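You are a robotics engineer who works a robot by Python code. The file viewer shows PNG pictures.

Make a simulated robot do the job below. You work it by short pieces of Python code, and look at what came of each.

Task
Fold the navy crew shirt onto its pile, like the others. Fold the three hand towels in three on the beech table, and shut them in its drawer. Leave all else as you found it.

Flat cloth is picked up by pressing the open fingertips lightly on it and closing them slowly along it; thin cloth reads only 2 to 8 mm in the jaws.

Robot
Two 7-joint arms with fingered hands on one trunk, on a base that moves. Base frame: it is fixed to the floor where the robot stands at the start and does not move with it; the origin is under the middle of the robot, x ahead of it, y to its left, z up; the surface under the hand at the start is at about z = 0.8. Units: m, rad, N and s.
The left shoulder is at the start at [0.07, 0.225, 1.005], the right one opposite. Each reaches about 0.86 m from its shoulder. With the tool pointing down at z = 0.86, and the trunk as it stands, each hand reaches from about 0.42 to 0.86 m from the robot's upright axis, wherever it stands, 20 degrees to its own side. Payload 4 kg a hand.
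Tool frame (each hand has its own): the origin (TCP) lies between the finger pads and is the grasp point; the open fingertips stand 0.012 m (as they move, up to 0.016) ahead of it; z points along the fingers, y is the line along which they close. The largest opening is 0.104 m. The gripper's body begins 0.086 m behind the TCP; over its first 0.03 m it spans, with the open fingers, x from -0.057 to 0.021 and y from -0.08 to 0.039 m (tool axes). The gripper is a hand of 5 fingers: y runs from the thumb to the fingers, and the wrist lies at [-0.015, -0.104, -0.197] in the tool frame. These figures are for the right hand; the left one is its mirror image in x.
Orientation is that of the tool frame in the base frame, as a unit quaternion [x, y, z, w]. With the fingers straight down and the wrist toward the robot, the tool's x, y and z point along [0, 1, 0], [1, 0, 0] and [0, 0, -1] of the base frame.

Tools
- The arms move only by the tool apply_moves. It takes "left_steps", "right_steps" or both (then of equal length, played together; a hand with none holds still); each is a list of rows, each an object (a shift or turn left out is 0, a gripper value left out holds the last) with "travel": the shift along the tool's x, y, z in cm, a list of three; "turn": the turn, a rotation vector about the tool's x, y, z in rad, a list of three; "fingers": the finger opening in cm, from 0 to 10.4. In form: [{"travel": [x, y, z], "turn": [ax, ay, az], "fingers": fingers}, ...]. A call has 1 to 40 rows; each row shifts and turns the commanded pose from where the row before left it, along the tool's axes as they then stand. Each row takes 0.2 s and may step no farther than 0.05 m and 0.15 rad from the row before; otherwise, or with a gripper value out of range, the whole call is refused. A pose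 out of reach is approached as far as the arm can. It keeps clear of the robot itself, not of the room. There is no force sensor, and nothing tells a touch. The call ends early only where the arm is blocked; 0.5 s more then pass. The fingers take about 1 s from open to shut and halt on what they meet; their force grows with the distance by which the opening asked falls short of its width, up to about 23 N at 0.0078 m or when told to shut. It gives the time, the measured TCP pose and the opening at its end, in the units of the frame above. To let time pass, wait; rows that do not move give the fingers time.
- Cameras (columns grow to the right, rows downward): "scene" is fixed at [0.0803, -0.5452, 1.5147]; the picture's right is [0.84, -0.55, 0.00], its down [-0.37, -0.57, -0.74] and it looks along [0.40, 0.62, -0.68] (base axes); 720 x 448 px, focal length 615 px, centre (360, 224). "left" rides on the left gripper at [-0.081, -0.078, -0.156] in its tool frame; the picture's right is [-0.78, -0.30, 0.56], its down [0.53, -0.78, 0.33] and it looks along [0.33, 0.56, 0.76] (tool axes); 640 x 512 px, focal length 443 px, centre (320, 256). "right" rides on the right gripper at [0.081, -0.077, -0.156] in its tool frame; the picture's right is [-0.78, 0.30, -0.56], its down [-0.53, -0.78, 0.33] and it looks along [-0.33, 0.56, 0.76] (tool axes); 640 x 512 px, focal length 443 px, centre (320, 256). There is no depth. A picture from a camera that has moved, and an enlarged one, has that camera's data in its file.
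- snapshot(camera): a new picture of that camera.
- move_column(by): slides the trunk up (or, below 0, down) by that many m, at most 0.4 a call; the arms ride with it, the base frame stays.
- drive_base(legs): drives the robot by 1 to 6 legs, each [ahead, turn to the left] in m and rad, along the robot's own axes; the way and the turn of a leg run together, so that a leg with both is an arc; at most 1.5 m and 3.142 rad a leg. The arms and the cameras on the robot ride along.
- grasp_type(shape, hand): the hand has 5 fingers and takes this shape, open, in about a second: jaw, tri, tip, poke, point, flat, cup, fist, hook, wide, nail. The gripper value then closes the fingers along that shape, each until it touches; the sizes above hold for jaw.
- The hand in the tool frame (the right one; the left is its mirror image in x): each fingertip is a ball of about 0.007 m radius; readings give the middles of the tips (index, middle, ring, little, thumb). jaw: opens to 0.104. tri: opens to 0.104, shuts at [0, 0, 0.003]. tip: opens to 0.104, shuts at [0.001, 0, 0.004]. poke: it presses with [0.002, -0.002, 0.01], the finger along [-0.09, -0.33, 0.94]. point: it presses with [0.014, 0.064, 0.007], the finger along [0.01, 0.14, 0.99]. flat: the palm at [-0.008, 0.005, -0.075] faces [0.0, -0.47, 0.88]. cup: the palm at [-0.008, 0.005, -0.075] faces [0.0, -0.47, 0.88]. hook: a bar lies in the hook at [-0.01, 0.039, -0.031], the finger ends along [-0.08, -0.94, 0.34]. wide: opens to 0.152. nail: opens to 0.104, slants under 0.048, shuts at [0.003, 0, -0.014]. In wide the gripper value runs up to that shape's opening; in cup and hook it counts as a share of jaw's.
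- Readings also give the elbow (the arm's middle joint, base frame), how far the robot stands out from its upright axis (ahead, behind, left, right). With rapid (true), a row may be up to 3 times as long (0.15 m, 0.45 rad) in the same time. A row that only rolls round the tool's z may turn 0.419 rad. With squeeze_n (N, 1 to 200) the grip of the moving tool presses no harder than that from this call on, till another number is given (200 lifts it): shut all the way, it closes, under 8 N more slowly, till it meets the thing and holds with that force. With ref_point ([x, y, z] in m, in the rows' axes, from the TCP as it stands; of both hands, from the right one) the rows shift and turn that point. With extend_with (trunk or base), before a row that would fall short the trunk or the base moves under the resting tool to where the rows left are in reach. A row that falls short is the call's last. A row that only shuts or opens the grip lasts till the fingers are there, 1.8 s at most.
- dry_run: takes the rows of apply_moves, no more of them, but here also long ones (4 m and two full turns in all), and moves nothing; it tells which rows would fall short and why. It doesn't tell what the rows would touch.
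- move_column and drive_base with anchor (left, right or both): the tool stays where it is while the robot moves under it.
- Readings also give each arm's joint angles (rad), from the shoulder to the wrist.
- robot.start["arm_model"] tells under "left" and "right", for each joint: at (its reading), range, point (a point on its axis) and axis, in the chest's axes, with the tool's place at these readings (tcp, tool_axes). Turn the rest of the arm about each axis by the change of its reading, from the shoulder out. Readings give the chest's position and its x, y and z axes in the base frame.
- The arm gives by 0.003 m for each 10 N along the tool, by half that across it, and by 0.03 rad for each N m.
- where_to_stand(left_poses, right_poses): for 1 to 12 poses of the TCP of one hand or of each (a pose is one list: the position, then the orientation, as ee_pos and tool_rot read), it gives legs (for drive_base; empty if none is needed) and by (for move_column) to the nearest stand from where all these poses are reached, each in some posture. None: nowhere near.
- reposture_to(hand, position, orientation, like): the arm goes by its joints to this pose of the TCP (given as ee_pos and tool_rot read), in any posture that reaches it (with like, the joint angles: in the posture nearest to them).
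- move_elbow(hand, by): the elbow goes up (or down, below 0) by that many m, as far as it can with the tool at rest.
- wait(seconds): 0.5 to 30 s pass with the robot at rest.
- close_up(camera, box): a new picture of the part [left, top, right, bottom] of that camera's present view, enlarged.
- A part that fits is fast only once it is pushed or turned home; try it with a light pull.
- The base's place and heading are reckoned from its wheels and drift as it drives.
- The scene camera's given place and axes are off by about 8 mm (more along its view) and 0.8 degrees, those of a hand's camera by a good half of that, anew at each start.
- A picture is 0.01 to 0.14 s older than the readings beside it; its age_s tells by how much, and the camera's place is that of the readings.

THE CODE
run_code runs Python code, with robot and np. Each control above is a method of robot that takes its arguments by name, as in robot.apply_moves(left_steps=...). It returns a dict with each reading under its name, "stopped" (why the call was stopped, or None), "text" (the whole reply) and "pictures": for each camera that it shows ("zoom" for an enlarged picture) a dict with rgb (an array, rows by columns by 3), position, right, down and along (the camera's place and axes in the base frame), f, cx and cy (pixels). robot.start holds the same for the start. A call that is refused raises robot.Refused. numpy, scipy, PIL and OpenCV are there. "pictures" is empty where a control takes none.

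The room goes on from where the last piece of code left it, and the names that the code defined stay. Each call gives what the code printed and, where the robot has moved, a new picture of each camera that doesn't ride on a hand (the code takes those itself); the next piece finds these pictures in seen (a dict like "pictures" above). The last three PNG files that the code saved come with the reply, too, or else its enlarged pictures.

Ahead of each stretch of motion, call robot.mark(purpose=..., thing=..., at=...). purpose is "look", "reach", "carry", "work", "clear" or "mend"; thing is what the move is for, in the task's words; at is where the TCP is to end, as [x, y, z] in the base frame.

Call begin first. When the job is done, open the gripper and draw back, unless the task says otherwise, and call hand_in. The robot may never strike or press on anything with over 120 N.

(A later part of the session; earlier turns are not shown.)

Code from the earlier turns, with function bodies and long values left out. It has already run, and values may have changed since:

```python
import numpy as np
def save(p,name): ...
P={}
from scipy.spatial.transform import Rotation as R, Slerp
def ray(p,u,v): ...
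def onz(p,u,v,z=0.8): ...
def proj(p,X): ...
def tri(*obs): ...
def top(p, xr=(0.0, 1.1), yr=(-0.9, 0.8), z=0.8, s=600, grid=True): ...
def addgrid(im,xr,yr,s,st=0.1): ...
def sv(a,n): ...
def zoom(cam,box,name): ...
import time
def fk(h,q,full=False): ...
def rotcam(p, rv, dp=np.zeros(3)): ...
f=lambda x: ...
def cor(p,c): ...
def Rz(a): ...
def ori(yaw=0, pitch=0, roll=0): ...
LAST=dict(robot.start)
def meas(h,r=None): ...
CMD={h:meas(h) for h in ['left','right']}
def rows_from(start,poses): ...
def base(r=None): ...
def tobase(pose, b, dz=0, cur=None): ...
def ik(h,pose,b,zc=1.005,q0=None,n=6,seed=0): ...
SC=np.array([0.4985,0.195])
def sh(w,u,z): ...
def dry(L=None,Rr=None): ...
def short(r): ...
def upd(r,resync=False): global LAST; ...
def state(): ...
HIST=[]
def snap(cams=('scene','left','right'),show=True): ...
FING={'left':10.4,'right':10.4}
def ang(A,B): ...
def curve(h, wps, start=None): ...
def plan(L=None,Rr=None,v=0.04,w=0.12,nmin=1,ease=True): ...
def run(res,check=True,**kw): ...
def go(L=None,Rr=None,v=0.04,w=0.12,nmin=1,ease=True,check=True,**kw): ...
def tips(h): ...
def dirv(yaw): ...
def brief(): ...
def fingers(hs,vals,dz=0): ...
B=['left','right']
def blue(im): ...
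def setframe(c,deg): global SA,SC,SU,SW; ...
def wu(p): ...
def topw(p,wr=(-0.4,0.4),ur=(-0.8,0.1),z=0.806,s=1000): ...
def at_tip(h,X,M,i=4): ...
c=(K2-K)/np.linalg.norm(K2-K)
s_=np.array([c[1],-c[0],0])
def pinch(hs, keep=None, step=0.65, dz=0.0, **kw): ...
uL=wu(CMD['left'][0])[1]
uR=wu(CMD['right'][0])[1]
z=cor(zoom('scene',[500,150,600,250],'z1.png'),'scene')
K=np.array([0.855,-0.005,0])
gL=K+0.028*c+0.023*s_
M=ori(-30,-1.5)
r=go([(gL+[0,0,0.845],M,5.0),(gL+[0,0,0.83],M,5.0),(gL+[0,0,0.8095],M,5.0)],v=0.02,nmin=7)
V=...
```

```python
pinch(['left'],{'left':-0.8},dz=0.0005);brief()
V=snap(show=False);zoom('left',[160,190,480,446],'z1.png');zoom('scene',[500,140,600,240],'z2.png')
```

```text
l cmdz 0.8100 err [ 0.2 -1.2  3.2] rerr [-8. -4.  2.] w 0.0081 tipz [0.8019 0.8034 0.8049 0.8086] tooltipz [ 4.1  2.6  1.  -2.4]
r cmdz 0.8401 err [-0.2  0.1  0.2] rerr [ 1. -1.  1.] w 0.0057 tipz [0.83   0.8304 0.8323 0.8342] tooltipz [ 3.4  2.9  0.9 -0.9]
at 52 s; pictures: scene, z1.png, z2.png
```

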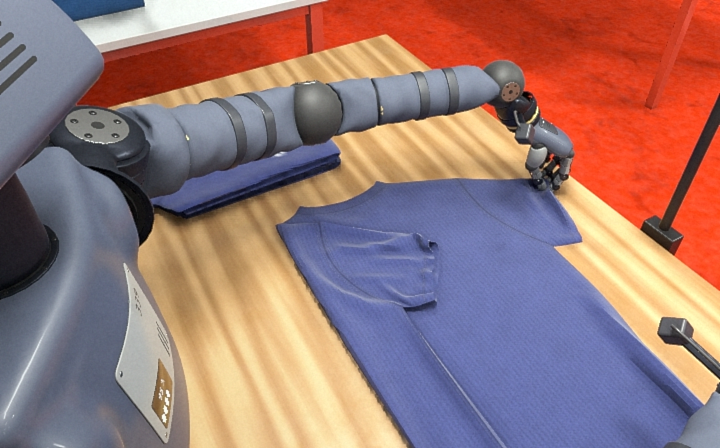

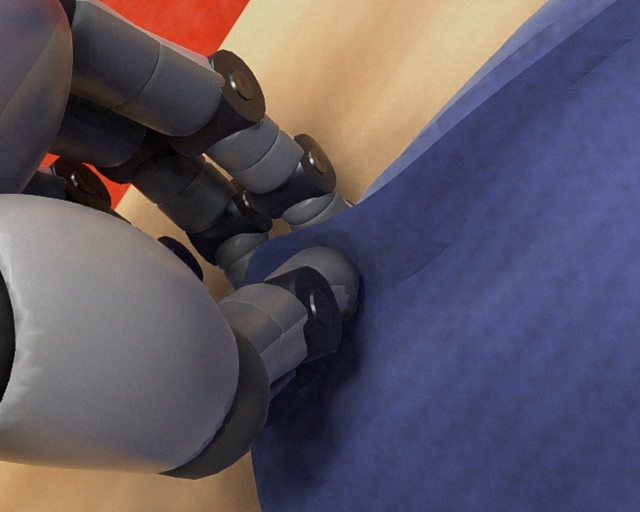

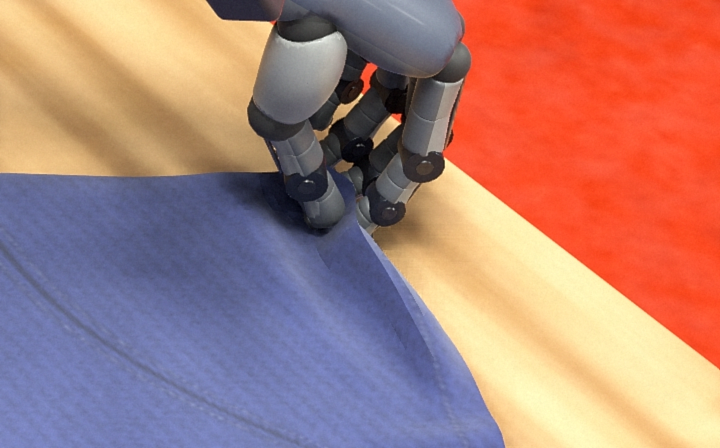

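```python
S=V['scene'];a=onz(S,299,206,.804);b=onz(S,377,181,.804);print(a,b,(a+b)/2, wu((a+b)/2))
sv(topw(S),'t1.png')
robot.mark(purpose='work',thing='navy crew shirt (fold the far side in)',at=sh(-0.04,-0.19,0.84).tolist())
print(wu(CMD['left'][0]),wu(CMD['right'][0]))
uL=wu(CMD['left'][0])[1]
r=go([(sh(0.32,uL,0.835),ori(-28)),(sh(0.295,uL,0.88),ori(-22)),(sh(0.23,uL,0.945),ori(-12)),(sh(0.125,uL,0.98),ori(-4,0))],
     [(sh(0.18,uR,0.855),ori(-3.8,3)),(sh(0.14,uR,0.875),ori(-3.8,10))],v=0.025)
state();V=snap(show=False);save(V['left'],'left.png');save(V['right'],'right.png')
```

```text
[0.4211143  0.18919249 0.804     ] [0.57329988 0.17196823 0.804     ] [0.49720709 0.18058036 0.804     ] [ 0.0149 -0.0098]
[ 0.3343 -0.1757] [ 0.1923 -0.6689]
left pos [0.5961 0.0077 0.9805] err [ 0.  -0.   0.5] rerr [-0.    -0.003 -0.004] w 0.005 q [ 1.27  1.18 -0.98  1.99  1.04 -1.55  0.96] elb [0.349, 0.286, 1.075]
right pos [ 0.5787 -0.485   0.8754] err [0.3 0.3 0.4] rerr [0.    0.004 0.001] w 0.0057 q [ 0.94  0.42 -0.74  1.51  0.59 -1.23  0.41] elb [0.165, -0.575, 0.938]
base [-0.0243, -0.1361, -0.35] chest [-0.0243, -0.1367, 1.1058] t 55.7
at 56 s; pictures: scene, t1.png, left.png, right.png
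```

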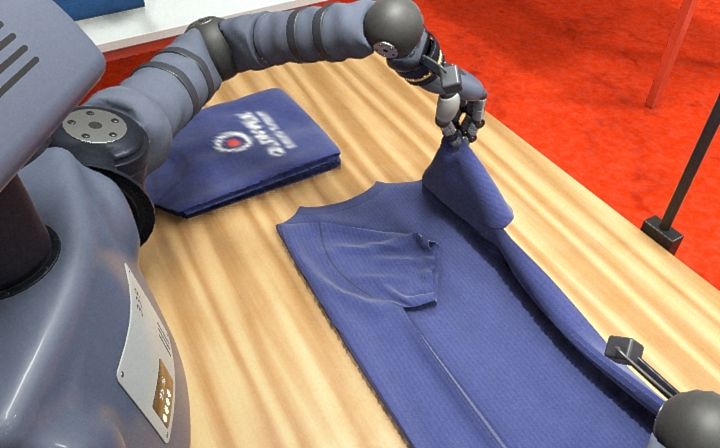

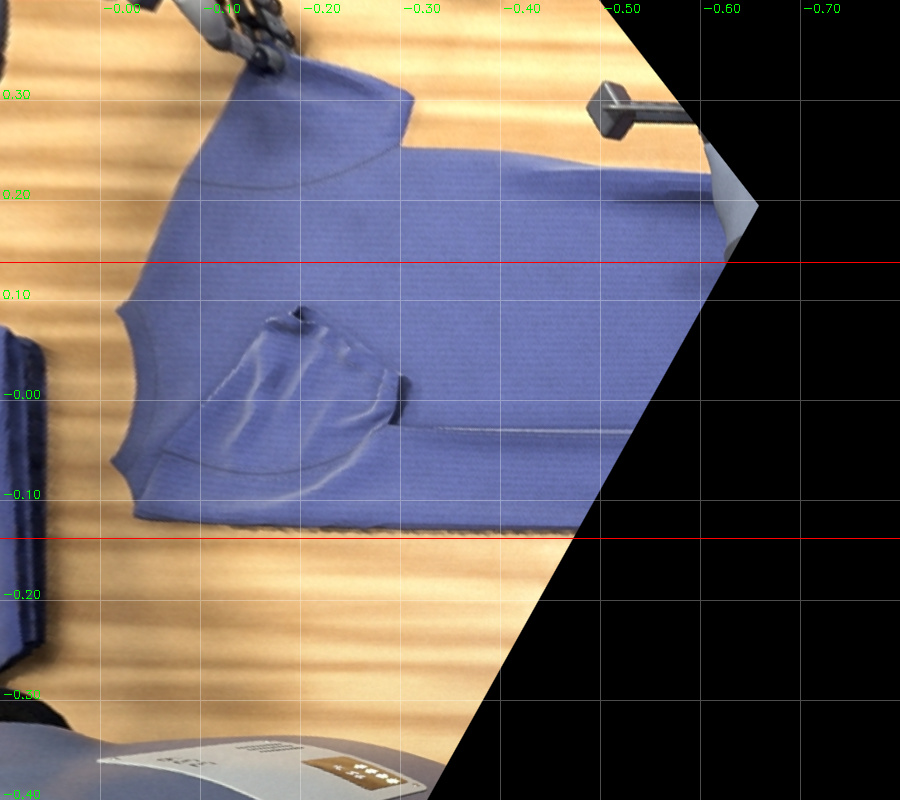

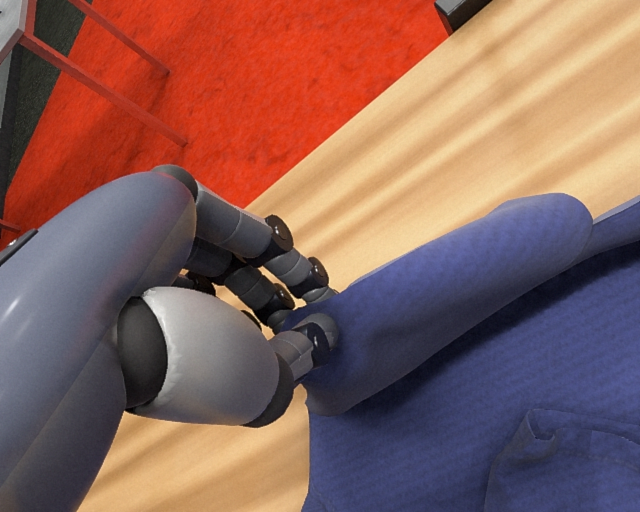

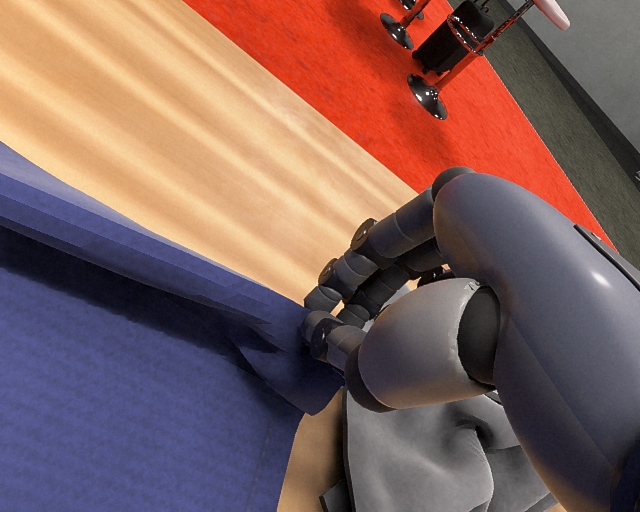

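```python
r=robot.snapshot(camera='scene');print(r['text'],list(r.keys()))
state();print(CMD['left'][0],CMD['right'][0],FING,SC,SA,uL,uR)
V=snap(show=False);sv(topw(V['scene']),'t1.png')
```

```text
taken ['stopped', 'text', 'taken', 'pictures']
left pos [0.5961 0.0077 0.9805] err [ 0.  -0.   0.5] rerr [-0.    -0.003 -0.004] w 0.005 q [ 1.27  1.18 -0.98  1.99  1.04 -1.55  0.96] elb [0.349, 0.286, 1.075]
right pos [ 0.5787 -0.485   0.8754] err [0.3 0.3 0.4] rerr [0.    0.004 0.001] w 0.0057 q [ 0.94  0.42 -0.74  1.51  0.59 -1.23  0.41] elb [0.165, -0.575, 0.938]
base [-0.0243, -0.1361, -0.35] chest [-0.0243, -0.1367, 1.1058] t 55.7
[0.59609185 0.00773341 0.98      ] [ 0.57837921 -0.4852766   0.875     ] {'left': 0.0, 'right': 0.0} [0.48301099 0.19133137] -3.8 -0.1757 -0.6688
at 56 s; pictures: t1.png
```

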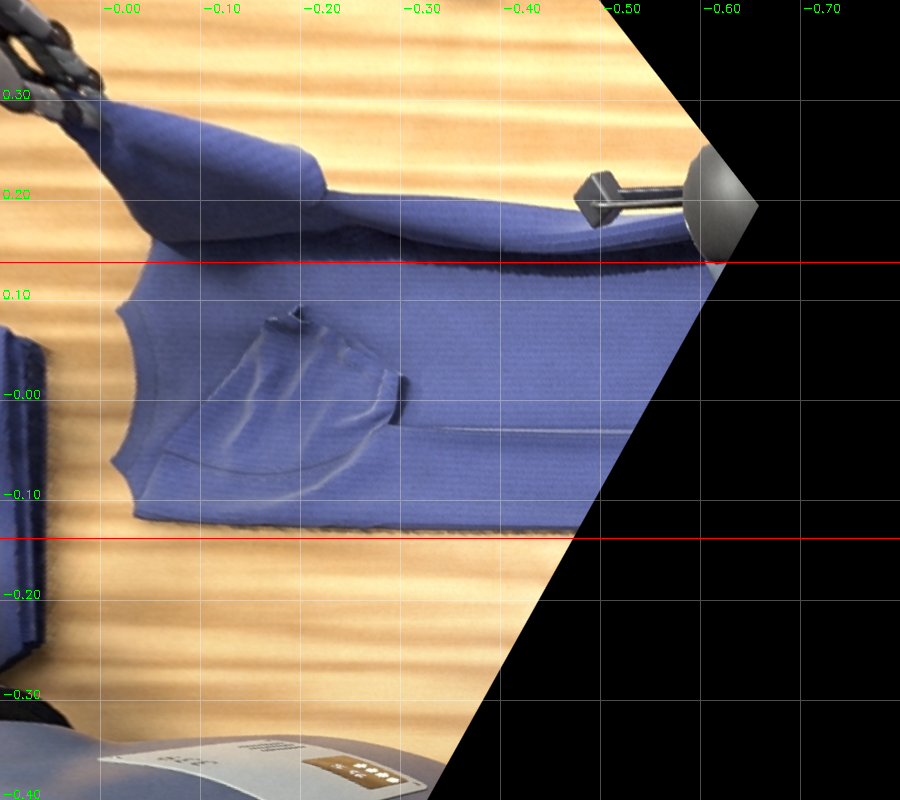

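```python
TC={}
for h in B:
    p=V[h];Mc=np.array([p['right'],p['down'],p['along']]).T;t,M=meas(h)
    TC[h]=(M.T@(p['position']-t),M.T@Mc)
def fresh(h):
    p=robot.snapshot(camera=h)['pictures'][h];Mc=np.array([p['right'],p['down'],p['along']]).T
    M=R.from_matrix(Mc@TC[h][1].T).as_matrix();return p['position']-M@TC[h][0],M
def resync(pause=1.0):
    time.sleep(pause)
    for h in B:
        CMD[h]=fresh(h);LAST[h+'_ee_pos']=CMD[h][0].tolist();LAST[h+'_tool_rot']=R.from_matrix(CMD[h][1]).as_quat().tolist()
setframe([0.497,0.181],-5.5)
r=upd(robot.drive_base(legs=[[-0.15,0.3]],anchor='both'));state();resync();state()
uL=wu(CMD['left'][0])[1]-0.003;uR=wu(CMD['right'][0])[1];print(wu(CMD['left'][0]),wu(CMD['right'][0]))
r=go([(sh(0.05,uL,0.955),ori(2,12)),(sh(-0.012,uL,0.90),ori(6,22)),(sh(-0.036,uL,0.842),ori(8,30))],
     [(sh(0.115,uR,0.868),ori(-5,20)),(sh(0.098,uR,0.852),ori(-5,32)),(sh(0.088,uR,0.835),ori(-5,40))],v=0.025)
state()
if r:
    V=snap(show=False);sv(topw(V['scene']),'t1.png');save(V['left'],'left.png');save(V['right'],'right.png')
```

```text
left pos [ 5.997e-01 -8.000e-04  9.800e-01] err [ 3.6 -8.5  0. ] rerr [ 0.001  0.001 -0.008] w 0.005 q [ 1.49  0.29 -1.09  0.9   0.9  -1.31  0.51] elb [0.239, 0.172, 1.092]
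right pos [ 0.5778 -0.4928  0.8743] err [-0.6 -7.5 -0.7] rerr [-0.002  0.002 -0.008] w 0.0057 q [ 1.05  0.55 -0.6   1.03  0.67 -1.04  0.19] elb [0.138, -0.512, 0.979]
base [-0.1673, -0.1057, -0.055] chest [-0.1682, -0.1079, 1.1071] t 60.1
left pos [ 5.995e-01 -9.000e-04  9.805e-01] err [0. 0. 0.] rerr [0. 0. 0.] w 0.005 q [ 1.49  0.29 -1.09  0.9   0.9  -1.31  0.51] elb [0.239, 0.172, 1.092]
right pos [ 0.5775 -0.493   0.8746] err [0. 0. 0.] rerr [-0.  0. -0.] w 0.0057 q [ 1.05  0.55 -0.6   1.03  0.67 -1.04  0.19] elb [0.138, -0.512, 0.979]
base [-0.1673, -0.1057, -0.055] chest [-0.1682, -0.1079, 1.1071] t 60.1
[ 0.1194 -0.1713] [ 0.1447 -0.6632]
left pos [0.4446 0.011  0.8424] err [0.1 0.  0.4] rerr [-0.003  0.005  0.   ] w 0.005 q [ 0.98  0.68 -1.33  1.97 -0.06 -1.45  1.48] elb [0.15, 0.292, 0.96]
right pos [ 0.5215 -0.488   0.8346] err [ 0.5 -0.4 -0.4] rerr [ 0.    -0.002  0.   ] w 0.0053 q [ 0.44  0.64 -0.35  1.54  0.12 -0.51  0.61] elb [0.011, -0.534, 0.872]
base [-0.1672, -0.1057, -0.055] chest [-0.168, -0.1078, 1.1071] t 63.5
at 64 s; pictures: scene, t1.png, left.png, right.png
```

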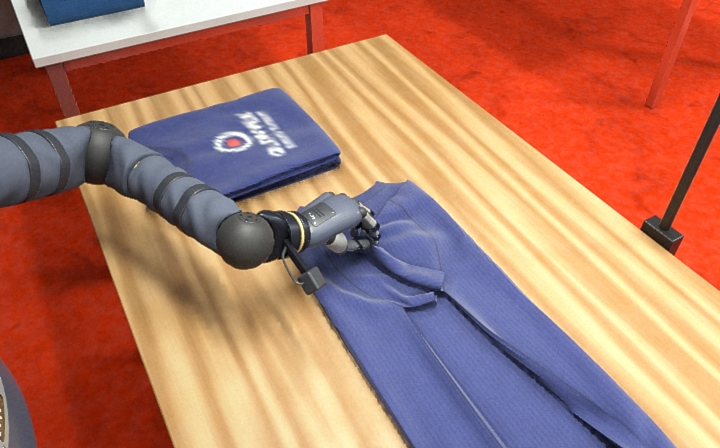

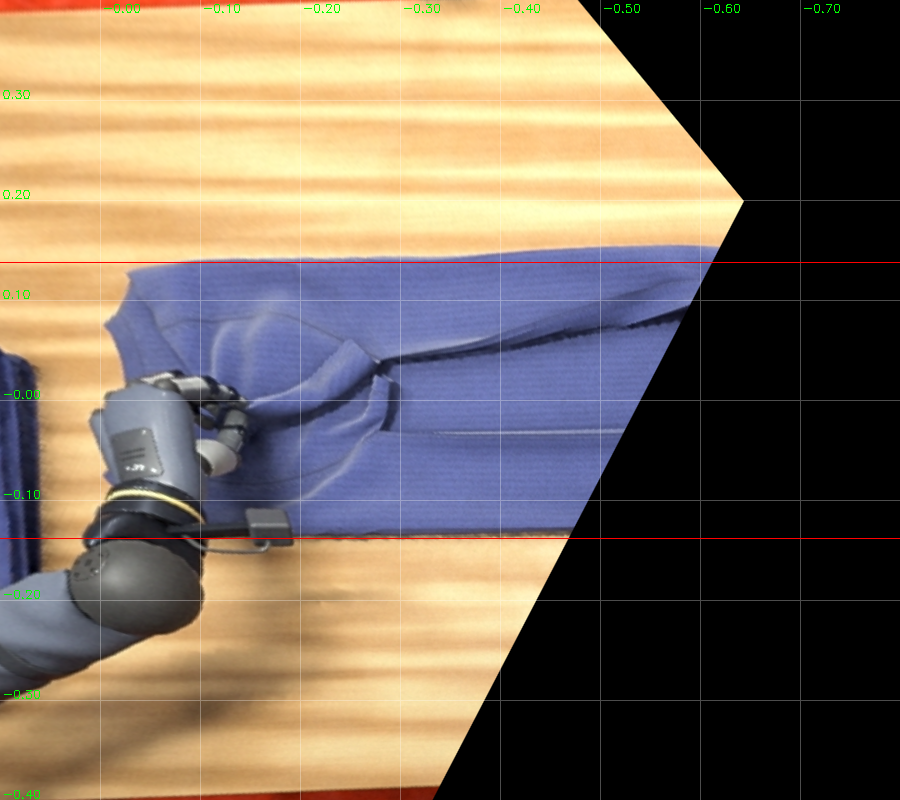

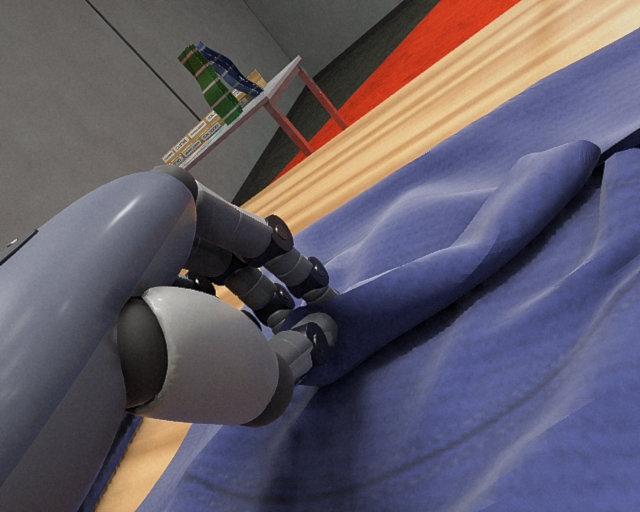

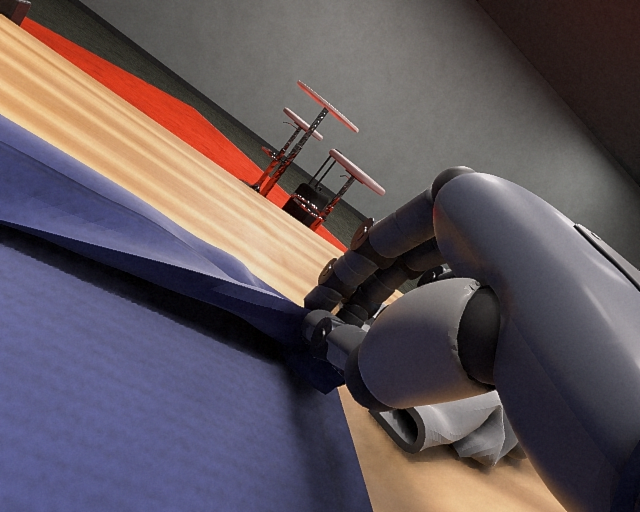

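```python
robot.mark(purpose='clear',thing='navy crew shirt',at=sh(-0.058,uL,0.84).tolist())
r=go([(sh(-0.037,uL,0.84),ori(8,26),0.0,1),(sh(-0.058,uL,0.842),ori(8,10),5.0,3)],[(sh(0.079,uR,0.832),ori(-5,34),0.0,1),(sh(0.058,uR,0.834),ori(-5,12),5.0,3)],nmin=7)
state()
if r:
    V=snap(show=False);sv(topw(V['scene']),'t1.png');save(V['left'],'left.png');save(V['right'],'right.png')
```

```text
left pos [0.4226 0.0124 0.8422] err [ 0.  -0.7  0.2] rerr [ 0.002  0.004 -0.002] w 0.0481 q [ 1.06  0.68 -1.23  1.94  0.41 -1.52  1.32] elb [0.163, 0.291, 0.982]
right pos [ 0.4914 -0.4853  0.8334] err [ 0.2 -0.6 -0.6] rerr [-0.002 -0.    -0.005] w 0.0468 q [ 0.72  0.74 -0.54  1.52  0.6  -1.06  0.44] elb [0.055, -0.562, 0.931]
base [-0.1672, -0.1057, -0.055] chest [-0.168, -0.1078, 1.107] t 65.5
at 65 s; pictures: scene, t1.png, left.png, right.png
```

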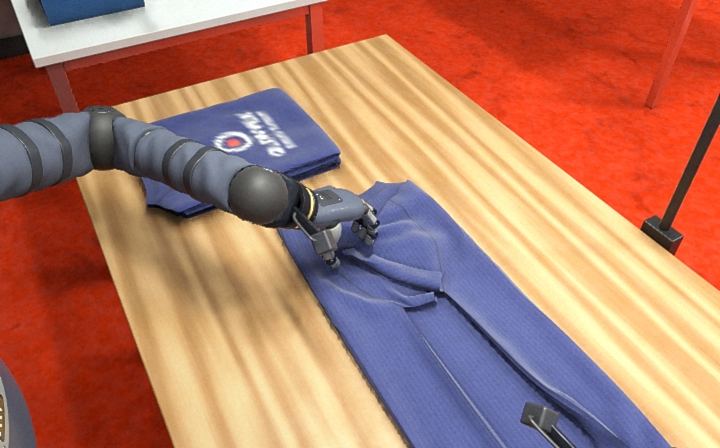

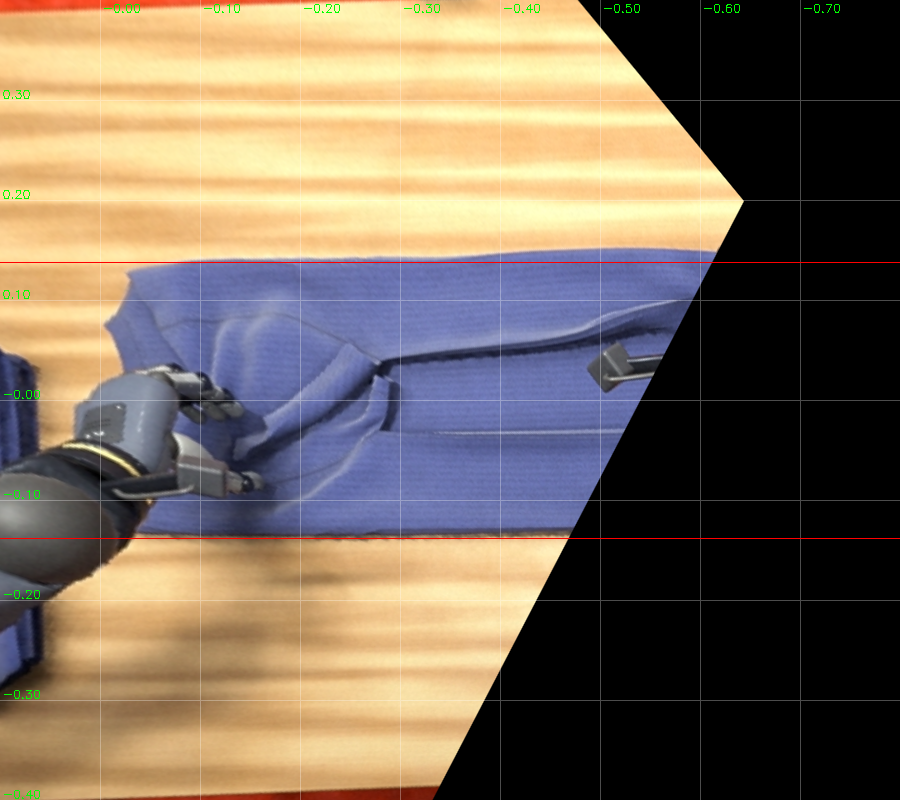

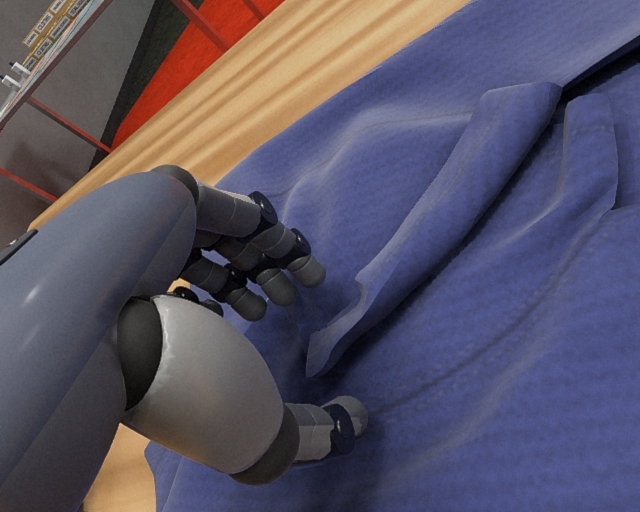

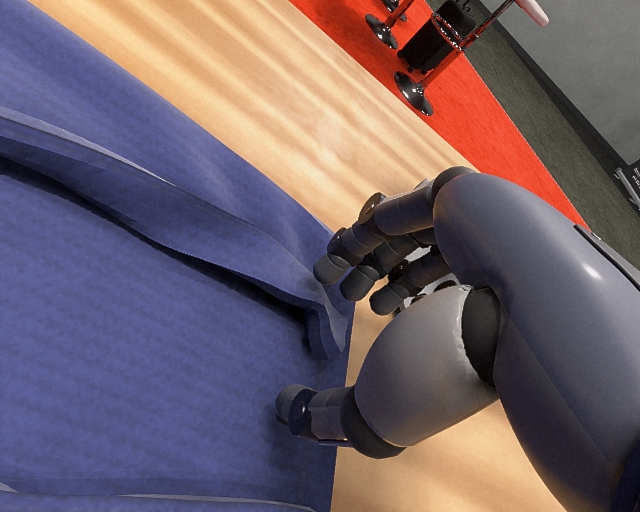

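```python
robot.mark(purpose='work',thing='navy crew shirt (smooth the folded edge)',at=sh(-0.11,-0.27,0.9).tolist())
ML=ori(20,-14);MR=ori(-5,-14)
r=go([(at_tip('left',sh(0.012,-0.17,0.84),ori(14,-5),1),ori(14,-5)),(at_tip('left',sh(0.016,-0.185,0.827),ML,1),ML),(at_tip('left',sh(-0.06,-0.245,0.824),ML,1),ML),(at_tip('left',sh(-0.075,-0.28,0.93),ori(10,-5),1),ori(10,-5))],
     [(at_tip('right',sh(0.112,-0.64,0.835),ori(-5,-5),1),ori(-5,-5)),(at_tip('right',sh(0.108,-0.635,0.821),MR,1),MR),(at_tip('right',sh(0.02,-0.645,0.821),MR,1),MR),(at_tip('right',sh(0.0,-0.66,0.93),ori(-5,-5),1),ori(-5,-5))],v=0.025)
state()
if r:
    V=snap(show=False);sv(topw(V['scene']),'t1.png');save(V['left'],'left.png');save(V['right'],'right.png')
```

```text
left pos [ 0.3656 -0.1075  0.937 ] err [-0.   0.2  0.1] rerr [-0.003  0.008  0.003] w 0.0492 q [ 1.47  0.36 -1.35  1.81  0.96 -1.79  1.54] elb [0.234, 0.194, 1.081]
right pos [ 0.4032 -0.4627  0.9364] err [-0.2  0.3 -0.6] rerr [ 0.002  0.003 -0.001] w 0.0479 q [ 0.93  0.81 -0.51  1.72  0.86 -1.66  0.48] elb [0.074, -0.579, 0.981]
base [-0.1672, -0.1057, -0.055] chest [-0.1681, -0.1078, 1.108] t 70.7
at 71 s; pictures: scene, t1.png, left.png, right.png
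```

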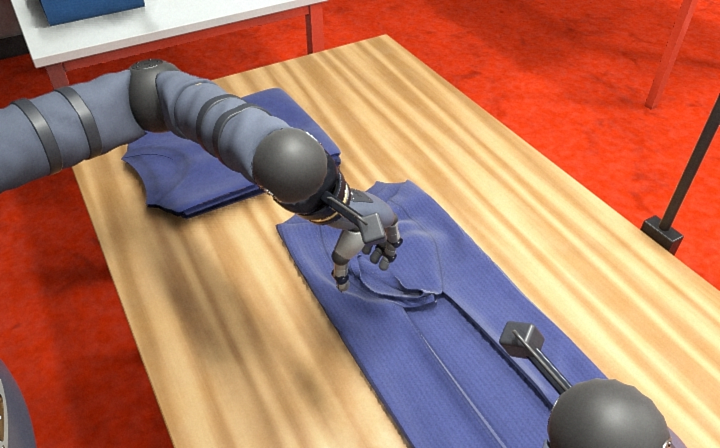

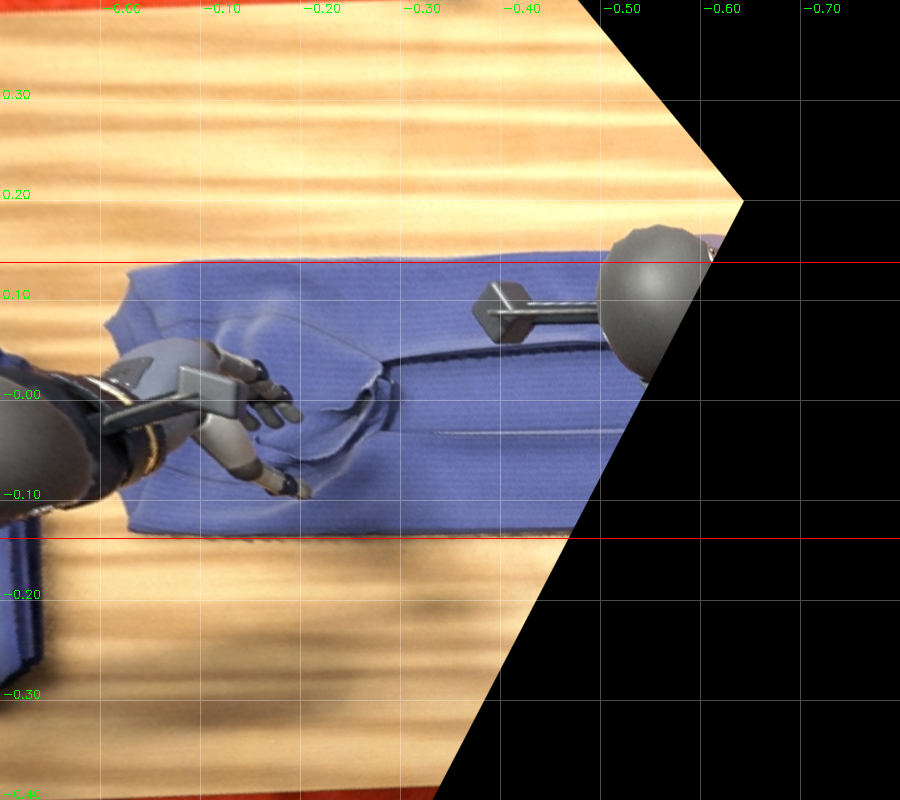

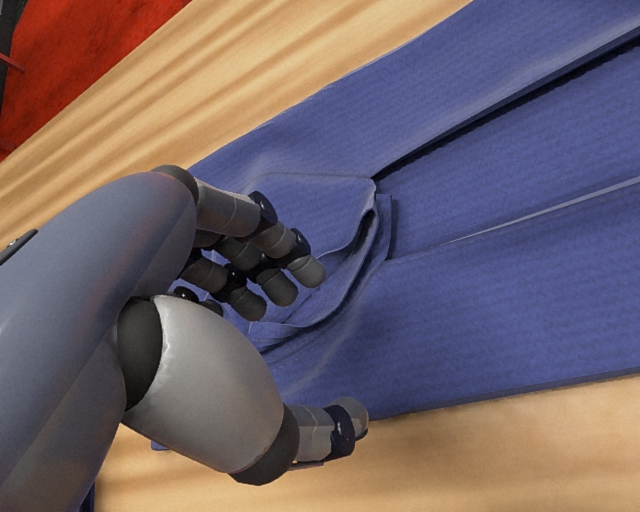

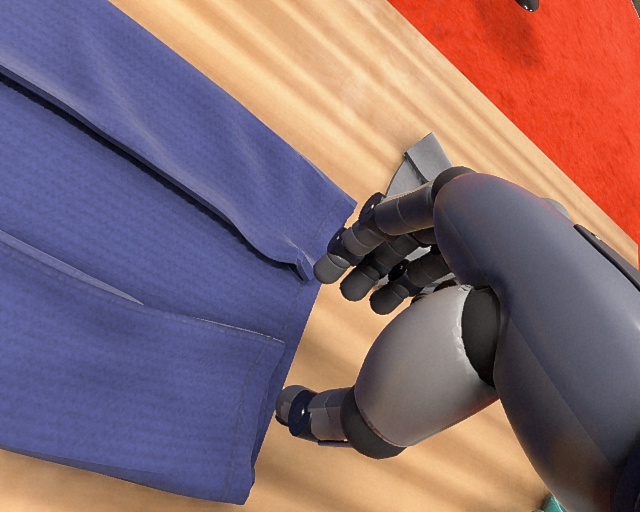

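```python
for k,uv in {'near hem':(243,505),'far hem':(357,203),'near side':(0,448),'far side':(111,0)}.items():
    X=onz(V['right'],*uv,.806);print(k,X.round(3),wu(X))
S=V['scene']
for k,uv in {'near sh':(277,226),'far sh':(408,181),'far collar':(377,181)}.items():
    X=onz(S,*uv,.806);print(k,X.round(3),wu(X))
def rad(b): return np.array([b[0],b[1],np.radians(b[2])])
def dry2(segs):
    # segs: list of (base(deg),dz,Lpose,Rpose)
    L=[tobase(s[2],rad(s[0]),s[1]) for s in segs];Rr=[tobase(s[3],rad(s[0]),s[1]) for s in segs]
    t=short(dry(L,Rr));return t
for b0,b1,dz in [((-0.12,-0.35,0),(-0.12,-0.35,45),0.0),((-0.12,-0.45,10),(-0.02,-0.35,55),0.0),((-0.08,-0.5,25),(-0.03,-0.4,55),0.05)]:
  for yl,yr in [(-5,-5),(40,-5),(84,84)]:
    segs=[(b0,dz,(sh(-0.11,-0.66,0.9),ori(yl)),(sh(0.12,-0.66,0.9),ori(yr))),
          (b0,dz,(sh(-0.11,-0.66,0.815),ori(yl)),(sh(0.12,-0.66,0.815),ori(yr))),
          (b0,dz,(sh(-0.11,-0.45,1.0),ori(yl)),(sh(0.12,-0.45,1.0),ori(yr))),
          (b1,dz,(sh(-0.11,-0.45,1.0),ori(yl)),(sh(0.12,-0.45,1.0),ori(yr))),
          (b1,dz,(sh(-0.11,-0.07,0.84),ori(yl)),(sh(0.12,-0.07,0.84),ori(yr)))]
    print(b0,b1,yl,yr,'\n  ',dry2(segs)[:600])
```

```text
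near hem [ 0.328 -0.514  0.806] [-0.1014 -0.708 ]
far hem [ 0.578 -0.531  0.806] [ 0.1489 -0.7005]
near side [ 0.323 -0.375  0.806] [-0.1201 -0.5699]
far side [ 0.611 -0.289  0.806] [ 0.1584 -0.4569]
near sh [0.365 0.163 0.806] [-0.1298 -0.0308]
far sh [0.619 0.139 0.806] [ 0.1255 -0.03  ]
far collar [0.572 0.17  0.806] [ 0.0756 -0.0038]
(-0.12, -0.35, 0) (-0.12, -0.35, 45) -5 -5 
   right hand would fall short: row 5 (row 5: the arm is stretched; short by 0.069 m and 0.0 rad; no clear posture reaches the last pose from here; it does with the base 0.2 m ahead and 0.0 to the left; with extend_with the robot looks for a place from which the rows are in reach)
(-0.12, -0.35, 0) (-0.12, -0.35, 45) 40 -5 
   left hand would fall short: row 4 (row 4: the arm would meet the robot's body; short by 0.033 m and 0.07 rad; another posture of the arm reaches the last pose; with extend_with the robot looks for a place from which the rows are in reach)
right hand would fall short: row 5 (row 5: the arm is stretched; short by 0.069 m and 0.0 rad; no clear posture reaches the last pose from here; it does with the base 0.2 m ahead and 0.0 to the left; with extend_with the robot looks for a place from which the rows are in reach)
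(-0.12, -0.35, 0) (-0.12, -0.35, 45) 84 84 
   left hand would fall short: row 2, 4, 5 (row 2: the arm would meet the robot's body; short by 0.053 m and 0.0 rad; another posture of the arm reaches the last pose; with extend_with the robot looks for a place from which the rows are in reach)
right hand would fall short: row 3, 5 (row 3: the arm is stretched; short by 0.066 m and 0.0 rad; no clear posture reaches the last pose from here; it does with the base 0.2 m ahead and 0.0 to the left; with extend_with the robot looks for a place from which the rows are in reach)
(-0.12, -0.45, 10) (-0.02, -0.35, 55) -5 -5 
   every row is in reach
(-0.12, -0.45, 10) (-0.02, -0.35, 55) 40 -5 
   left hand would fall short: row 4 (row 4: the arm would meet the robot's body; short by 0.034 m and 0.07 rad; another posture of the arm reaches the last pose; with extend_with the robot looks for a place from which the rows are in reach)
(-0.12, -0.45, 10) (-0.02, -0.35, 55) 84 84 
   left hand would fall short: row 4, 5 (row 4: the arm would meet the robot's body; short by 0.125 m and 0.244 rad; another posture of the arm reaches the last pose; with extend_with the robot looks for a place from which the rows are in reach)
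right hand would fall short: row 3 (row 3: joint 4 at its end (1 is at the shoulder); short by 0.036 m and 0.0 rad; another posture of the arm reaches the last pose; with extend_with the robot looks for a place from which the rows are in reach)
(-0.08, -0.5, 25) (-0.03, -0.4, 55) -5 -5 
   right hand would fall short: row 5 (row 5: the arm is stretched; short by 0.018 m and 0.0 rad; no clear posture reaches the last pose from here; it does with the base 0.1 m ahead and 0.0 to the left; it does with the tool turned by [0.244, -0.471, 0.0] rad about the base axes; with extend_with the robot looks for a place from which the rows are in reach)
(-0.08, -0.5, 25) (-0.03, -0.4, 55) 40 -5 
   right hand would fall short: row 5 (row 5: the arm is stretched; short by 0.018 m and 0.0 rad; no clear posture reaches the last pose from here; it does with the base 0.1 m ahead and 0.0 to the left; it does with the tool turned by [0.244, -0.471, 0.0] rad about the base axes; with extend_with the robot looks for a place from which the rows are in reach)
(-0.08, -0.5, 25) (-0.03, -0.4, 55) 84 84 
   left hand would fall short: row 1, 2, 4, 5 (row 1: the arm would meet the robot's body; short by 0.004 m and 0.017 rad; another posture of the arm reaches the last pose; with extend_with the robot looks for a place from which the rows are in reach)
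at 71 s; pictures: scene
```

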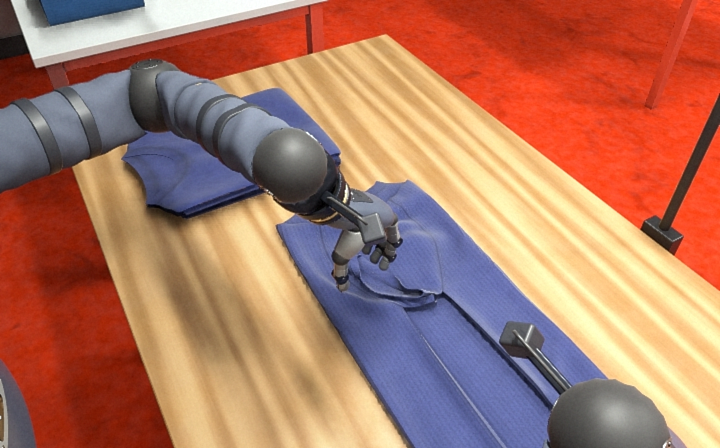

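```python
print(len(HIST))
def inrobot(p,b,zc):
    Q=Rz(-b[2]);q=dict(p);q['position']=Q@(np.array(p['position'])-[b[0],b[1],zc])
    for k in ['right','down','along']: q[k]=Q@np.array(p[k])
    return q
S0=inrobot(cor(P['scene'],'scene'),(0,0,0),1.005)
SA_=inrobot(HIST[-1]['scene'],(-0.0243,-0.1367,-0.35),1.106)
print('vent end',tri((S0,62,105),(SA_,0,93)), tri((S0,71,68),(SA_,37,55)))
print('head corner',tri((S0,99,72),(SA_,105,60)))
for y in [-0.1,-0.05,0]:
    for uv in [(20,7),(45,22),(0,5)]:
        o,d=ray(S0,*uv);print(y,uv,(o+d*(y-o[1])/d[1]).round(3))
# pole
for i,Hh in enumerate(HIST): print(i,Hh['left']['position'].round(2),Hh['right']['position'].round(2))
```

```text
22
vent end (array([ 0.10829533, -0.02139726,  0.22678346]), [array([-2.1, -5.3]), array([1.9, 8.4])]) (array([0.12760819, 0.00208175, 0.24017474]), [array([0., 0.]), array([-0.1, -0.2])])
head corner (array([0.15404403, 0.04143911, 0.21150509]), [array([-0.6, -1.6]), array([0.4, 2.4])])
-0.1 (20, 7) [ 0.101 -0.1    0.339]
-0.1 (45, 22) [ 0.113 -0.1    0.326]
-0.1 (0, 5) [ 0.091 -0.1    0.343]
-0.05 (20, 7) [ 0.104 -0.05   0.32 ]
-0.05 (45, 22) [ 0.117 -0.05   0.306]
-0.05 (0, 5) [ 0.092 -0.05   0.324]
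0 (20, 7) [0.107 0.    0.301]
0 (45, 22) [0.121 0.    0.285]
0 (0, 5) [0.094 0.    0.306]
0 [0.2  0.02 1.22] [-0.01 -0.36  1.27]
1 [ 0.05 -0.02  1.01] [ 0.18 -0.37  1.01]
2 [ 0.05 -0.03  0.97] [ 0.18 -0.38  0.97]
3 [ 0.05 -0.03  0.97] [ 0.18 -0.38  0.97]
4 [ 0.05 -0.03  0.97] [ 0.18 -0.38  0.97]
5 [ 0.29 -0.06  1.14] [ 0.25 -0.38  1.02]
6 [ 0.29 -0.06  1.14] [ 0.25 -0.38  1.02]
7 [ 0.29 -0.06  1.14] [ 0.25 -0.38  1.02]
8 [ 0.52 -0.08  1.01] [ 0.36 -0.39  1.01]
9 [ 0.52 -0.08  1.01] [ 0.36 -0.39  1.  ]
10 [ 0.48 -0.12  1.03] [ 0.39 -0.39  1.03]
11 [ 0.63 -0.11  1.03] [ 0.57 -0.4   1.03]
12 [ 0.7  -0.07  0.97] [ 0.58 -0.4   0.97]
13 [ 0.68 -0.07  0.97] [ 0.57 -0.4   0.97]
14 [ 0.67 -0.07  1.02] [ 0.56 -0.4   0.99]
15 [ 0.72 -0.05  0.97] [ 0.56 -0.4   1.  ]
16 [ 0.7  -0.04  0.97] [ 0.56 -0.4   1.  ]
17 [ 0.51 -0.07  1.14] [ 0.48 -0.4   1.01]
18 [ 0.51 -0.07  1.14] [ 0.48 -0.4   1.01]
19 [ 0.31 -0.09  0.94] [ 0.37 -0.39  0.9 ]
20 [ 0.33 -0.08  0.98] [ 0.39 -0.39  0.97]
21 [ 0.32 -0.2   1.1 ] [ 0.35 -0.38  1.1 ]
at 71 s; pictures: none, as the robot has not moved
```

```python
robot.mark(purpose='reach',thing='navy crew shirt (hem corners)',at=[0.35,-0.48,0.93])
r=upd(robot.drive_base(legs=[[0,-0.8]]));resync(0.5);state()
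V=snap(('left','right'));VA=V
```

```text
left pos [ 0.2078 -0.4868  0.9375] err [0. 0. 0.] rerr [-0. -0. -0.] w 0.0492 q [ 1.47  0.36 -1.34  1.81  0.96 -1.79  1.54] elb [0.328, -0.181, 1.08]
right pos [-0.0169 -0.763   0.9372] err [0. 0. 0.] rerr [0. 0. 0.] w 0.0479 q [ 0.93  0.81 -0.51  1.72  0.86 -1.66  0.48] elb [-0.332, -0.612, 0.981]
base [-0.1694, -0.107, -0.845] chest [-0.1679, -0.1077, 1.108] t 73.3
at 73 s; pictures: scene, left.png, right.png
```

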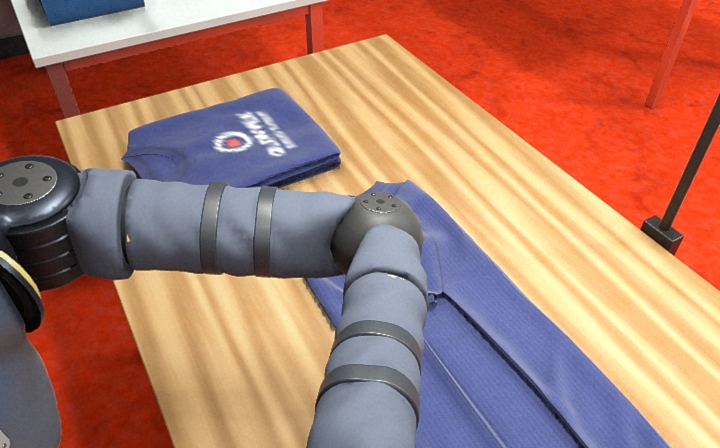

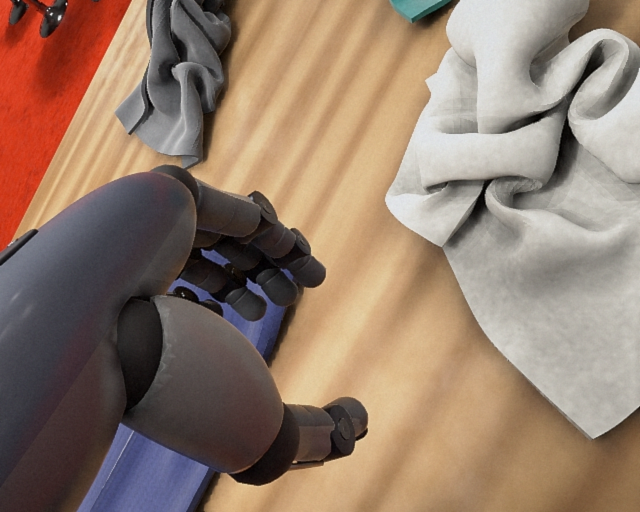

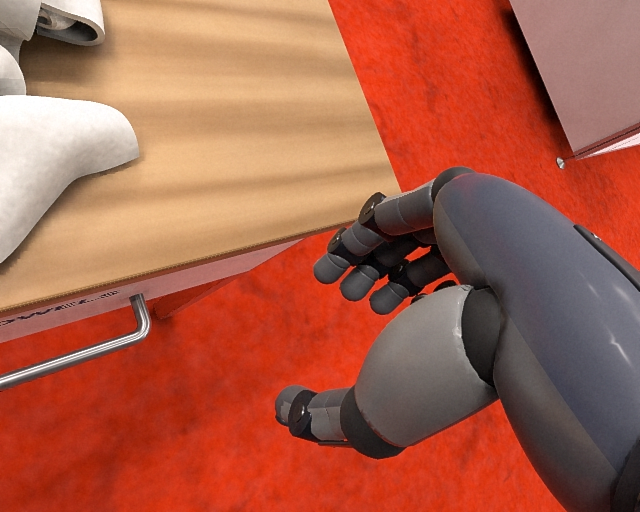

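```python
p=VA['right']
for uv in [(560,163),(575,158),(510,0),(639,140),(639,300),(600,511),(160,320)]: print(uv,onz(p,*uv,0.0).round(2),onz(p,*uv,0.08).round(2))
print('table corner',onz(p,401,191).round(3),onz(p,330,0).round(3),onz(p,0,308).round(3))
for z in [0.72,0.74,0.76]: print(z,onz(p,137,297,z).round(3),onz(p,146,333,z).round(3),onz(p,0,383,z).round(3))
zoom('right',[0,220,320,420],'z1.png')
```

```text
(560, 163) [ 0.1  -3.13  0.  ] [ 0.1  -2.95  0.08]
(575, 158) [ 0.1  -3.31  0.  ] [ 0.1  -3.12  0.08]
(510, 0) [ 1.08 -3.38  0.  ] [ 1.   -3.18  0.08]
(639, 140) [ 0.08 -4.31  0.  ] [ 0.07 -4.04  0.08]
(639, 300) [-0.74 -3.31  0.  ] [-0.69 -3.12  0.08]
(600, 511) [-1.25 -2.25  0.  ] [-1.16 -2.13  0.08]
(160, 320) [ 0.06 -0.95  0.  ] [ 0.06 -0.93  0.08]
table corner [ 0.058 -1.001  0.8  ] [ 0.272 -1.015  0.8  ] [ 0.059 -0.664  0.8  ]
0.72 [ 0.05  -0.751  0.72 ] [ 0.02  -0.748  0.72 ] [ 0.024 -0.649  0.72 ]
0.74 [ 0.048 -0.746  0.74 ] [ 0.019 -0.743  0.74 ] [ 0.023 -0.65   0.74 ]
0.76 [ 0.045 -0.742  0.76 ] [ 0.018 -0.739  0.76 ] [ 0.022 -0.651  0.76 ]
at 73 s; pictures: z1.png
```

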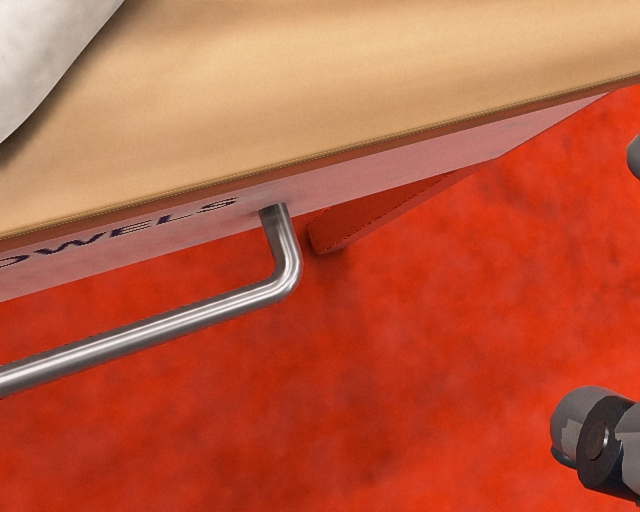

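```python
r=upd(robot.drive_base(legs=[[0.08,-0.74],[0.235,0],[0,1.76]]));resync(0.7);state()
V=snap()
```

```text
left pos [ 0.3829 -0.2991  0.9372] err [0. 0. 0.] rerr [-0.  0.  0.] w 0.0492 q [ 1.47  0.36 -1.34  1.81  0.96 -1.79  1.54] elb [0.189, -0.034, 1.08]
right pos [ 0.4957 -0.6383  0.9374] err [0. 0. 0.] rerr [-0.  0. -0.] w 0.0479 q [ 0.93  0.81 -0.51  1.72  0.86 -1.66  0.48] elb [0.199, -0.823, 0.981]
base [-0.1388, -0.4139, 0.161] chest [-0.1384, -0.4145, 1.108] t 81.1
at 81 s; pictures: scene, scene.png, left.png, right.png
```

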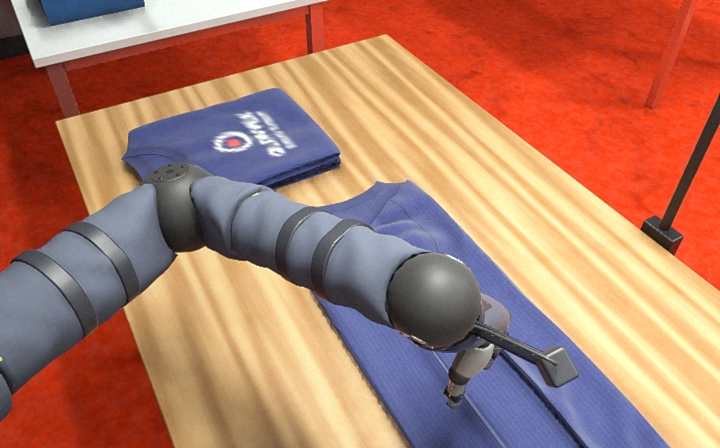

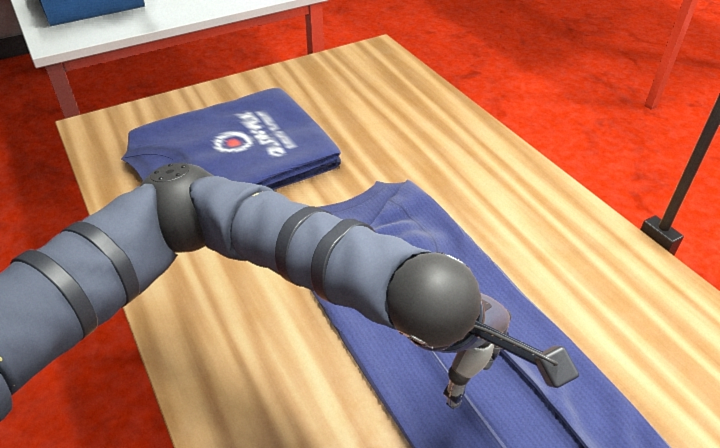

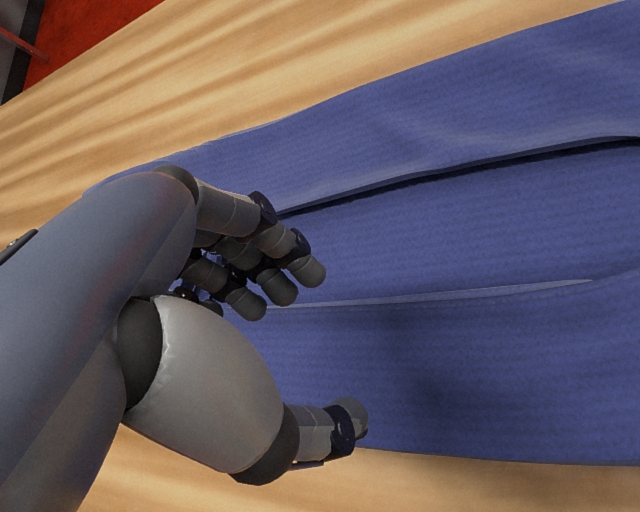

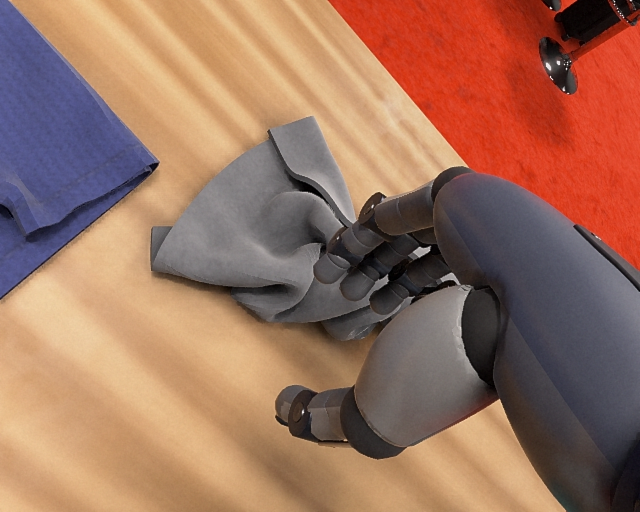

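```python
print(onz(V['right'],159,162,.806),onz(V['right'],0,298,.803),onz(V['right'],4,0,.806),onz(V['left'],639,465,.804),onz(V['left'],365,448,.804))
print(proj(V['scene'],tips('left')[4]))
zoom('scene',[420,360,500,430],'z1.png')
setframe([0.495,0.181],-3.6)
for k,X in {'near hem':(0.328,-0.514),'far hem':(0.578,-0.531),'near side':(0.323,-0.375),'far side':(0.611,-0.289),'near sh':(0.365,0.163),'far sh':(0.619,0.139)}.items(): print(k,wu(X))
```

```text
[ 0.58381318 -0.5260072   0.806     ] [ 0.45643498 -0.51827702  0.803     ] [ 0.60200978 -0.39192108  0.806     ] [ 0.32328039 -0.40550796  0.804     ] [ 0.32744016 -0.25130736  0.804     ]
[462.10403732 399.26731277]
near hem [-0.123  -0.7041]
far hem [ 0.1275 -0.7054]
near side [-0.1367 -0.5657]
far side [ 0.1453 -0.4618]
near sh [-0.1286 -0.0261]
far sh [ 0.1264 -0.0341]
at 81 s; pictures: z1.png
```

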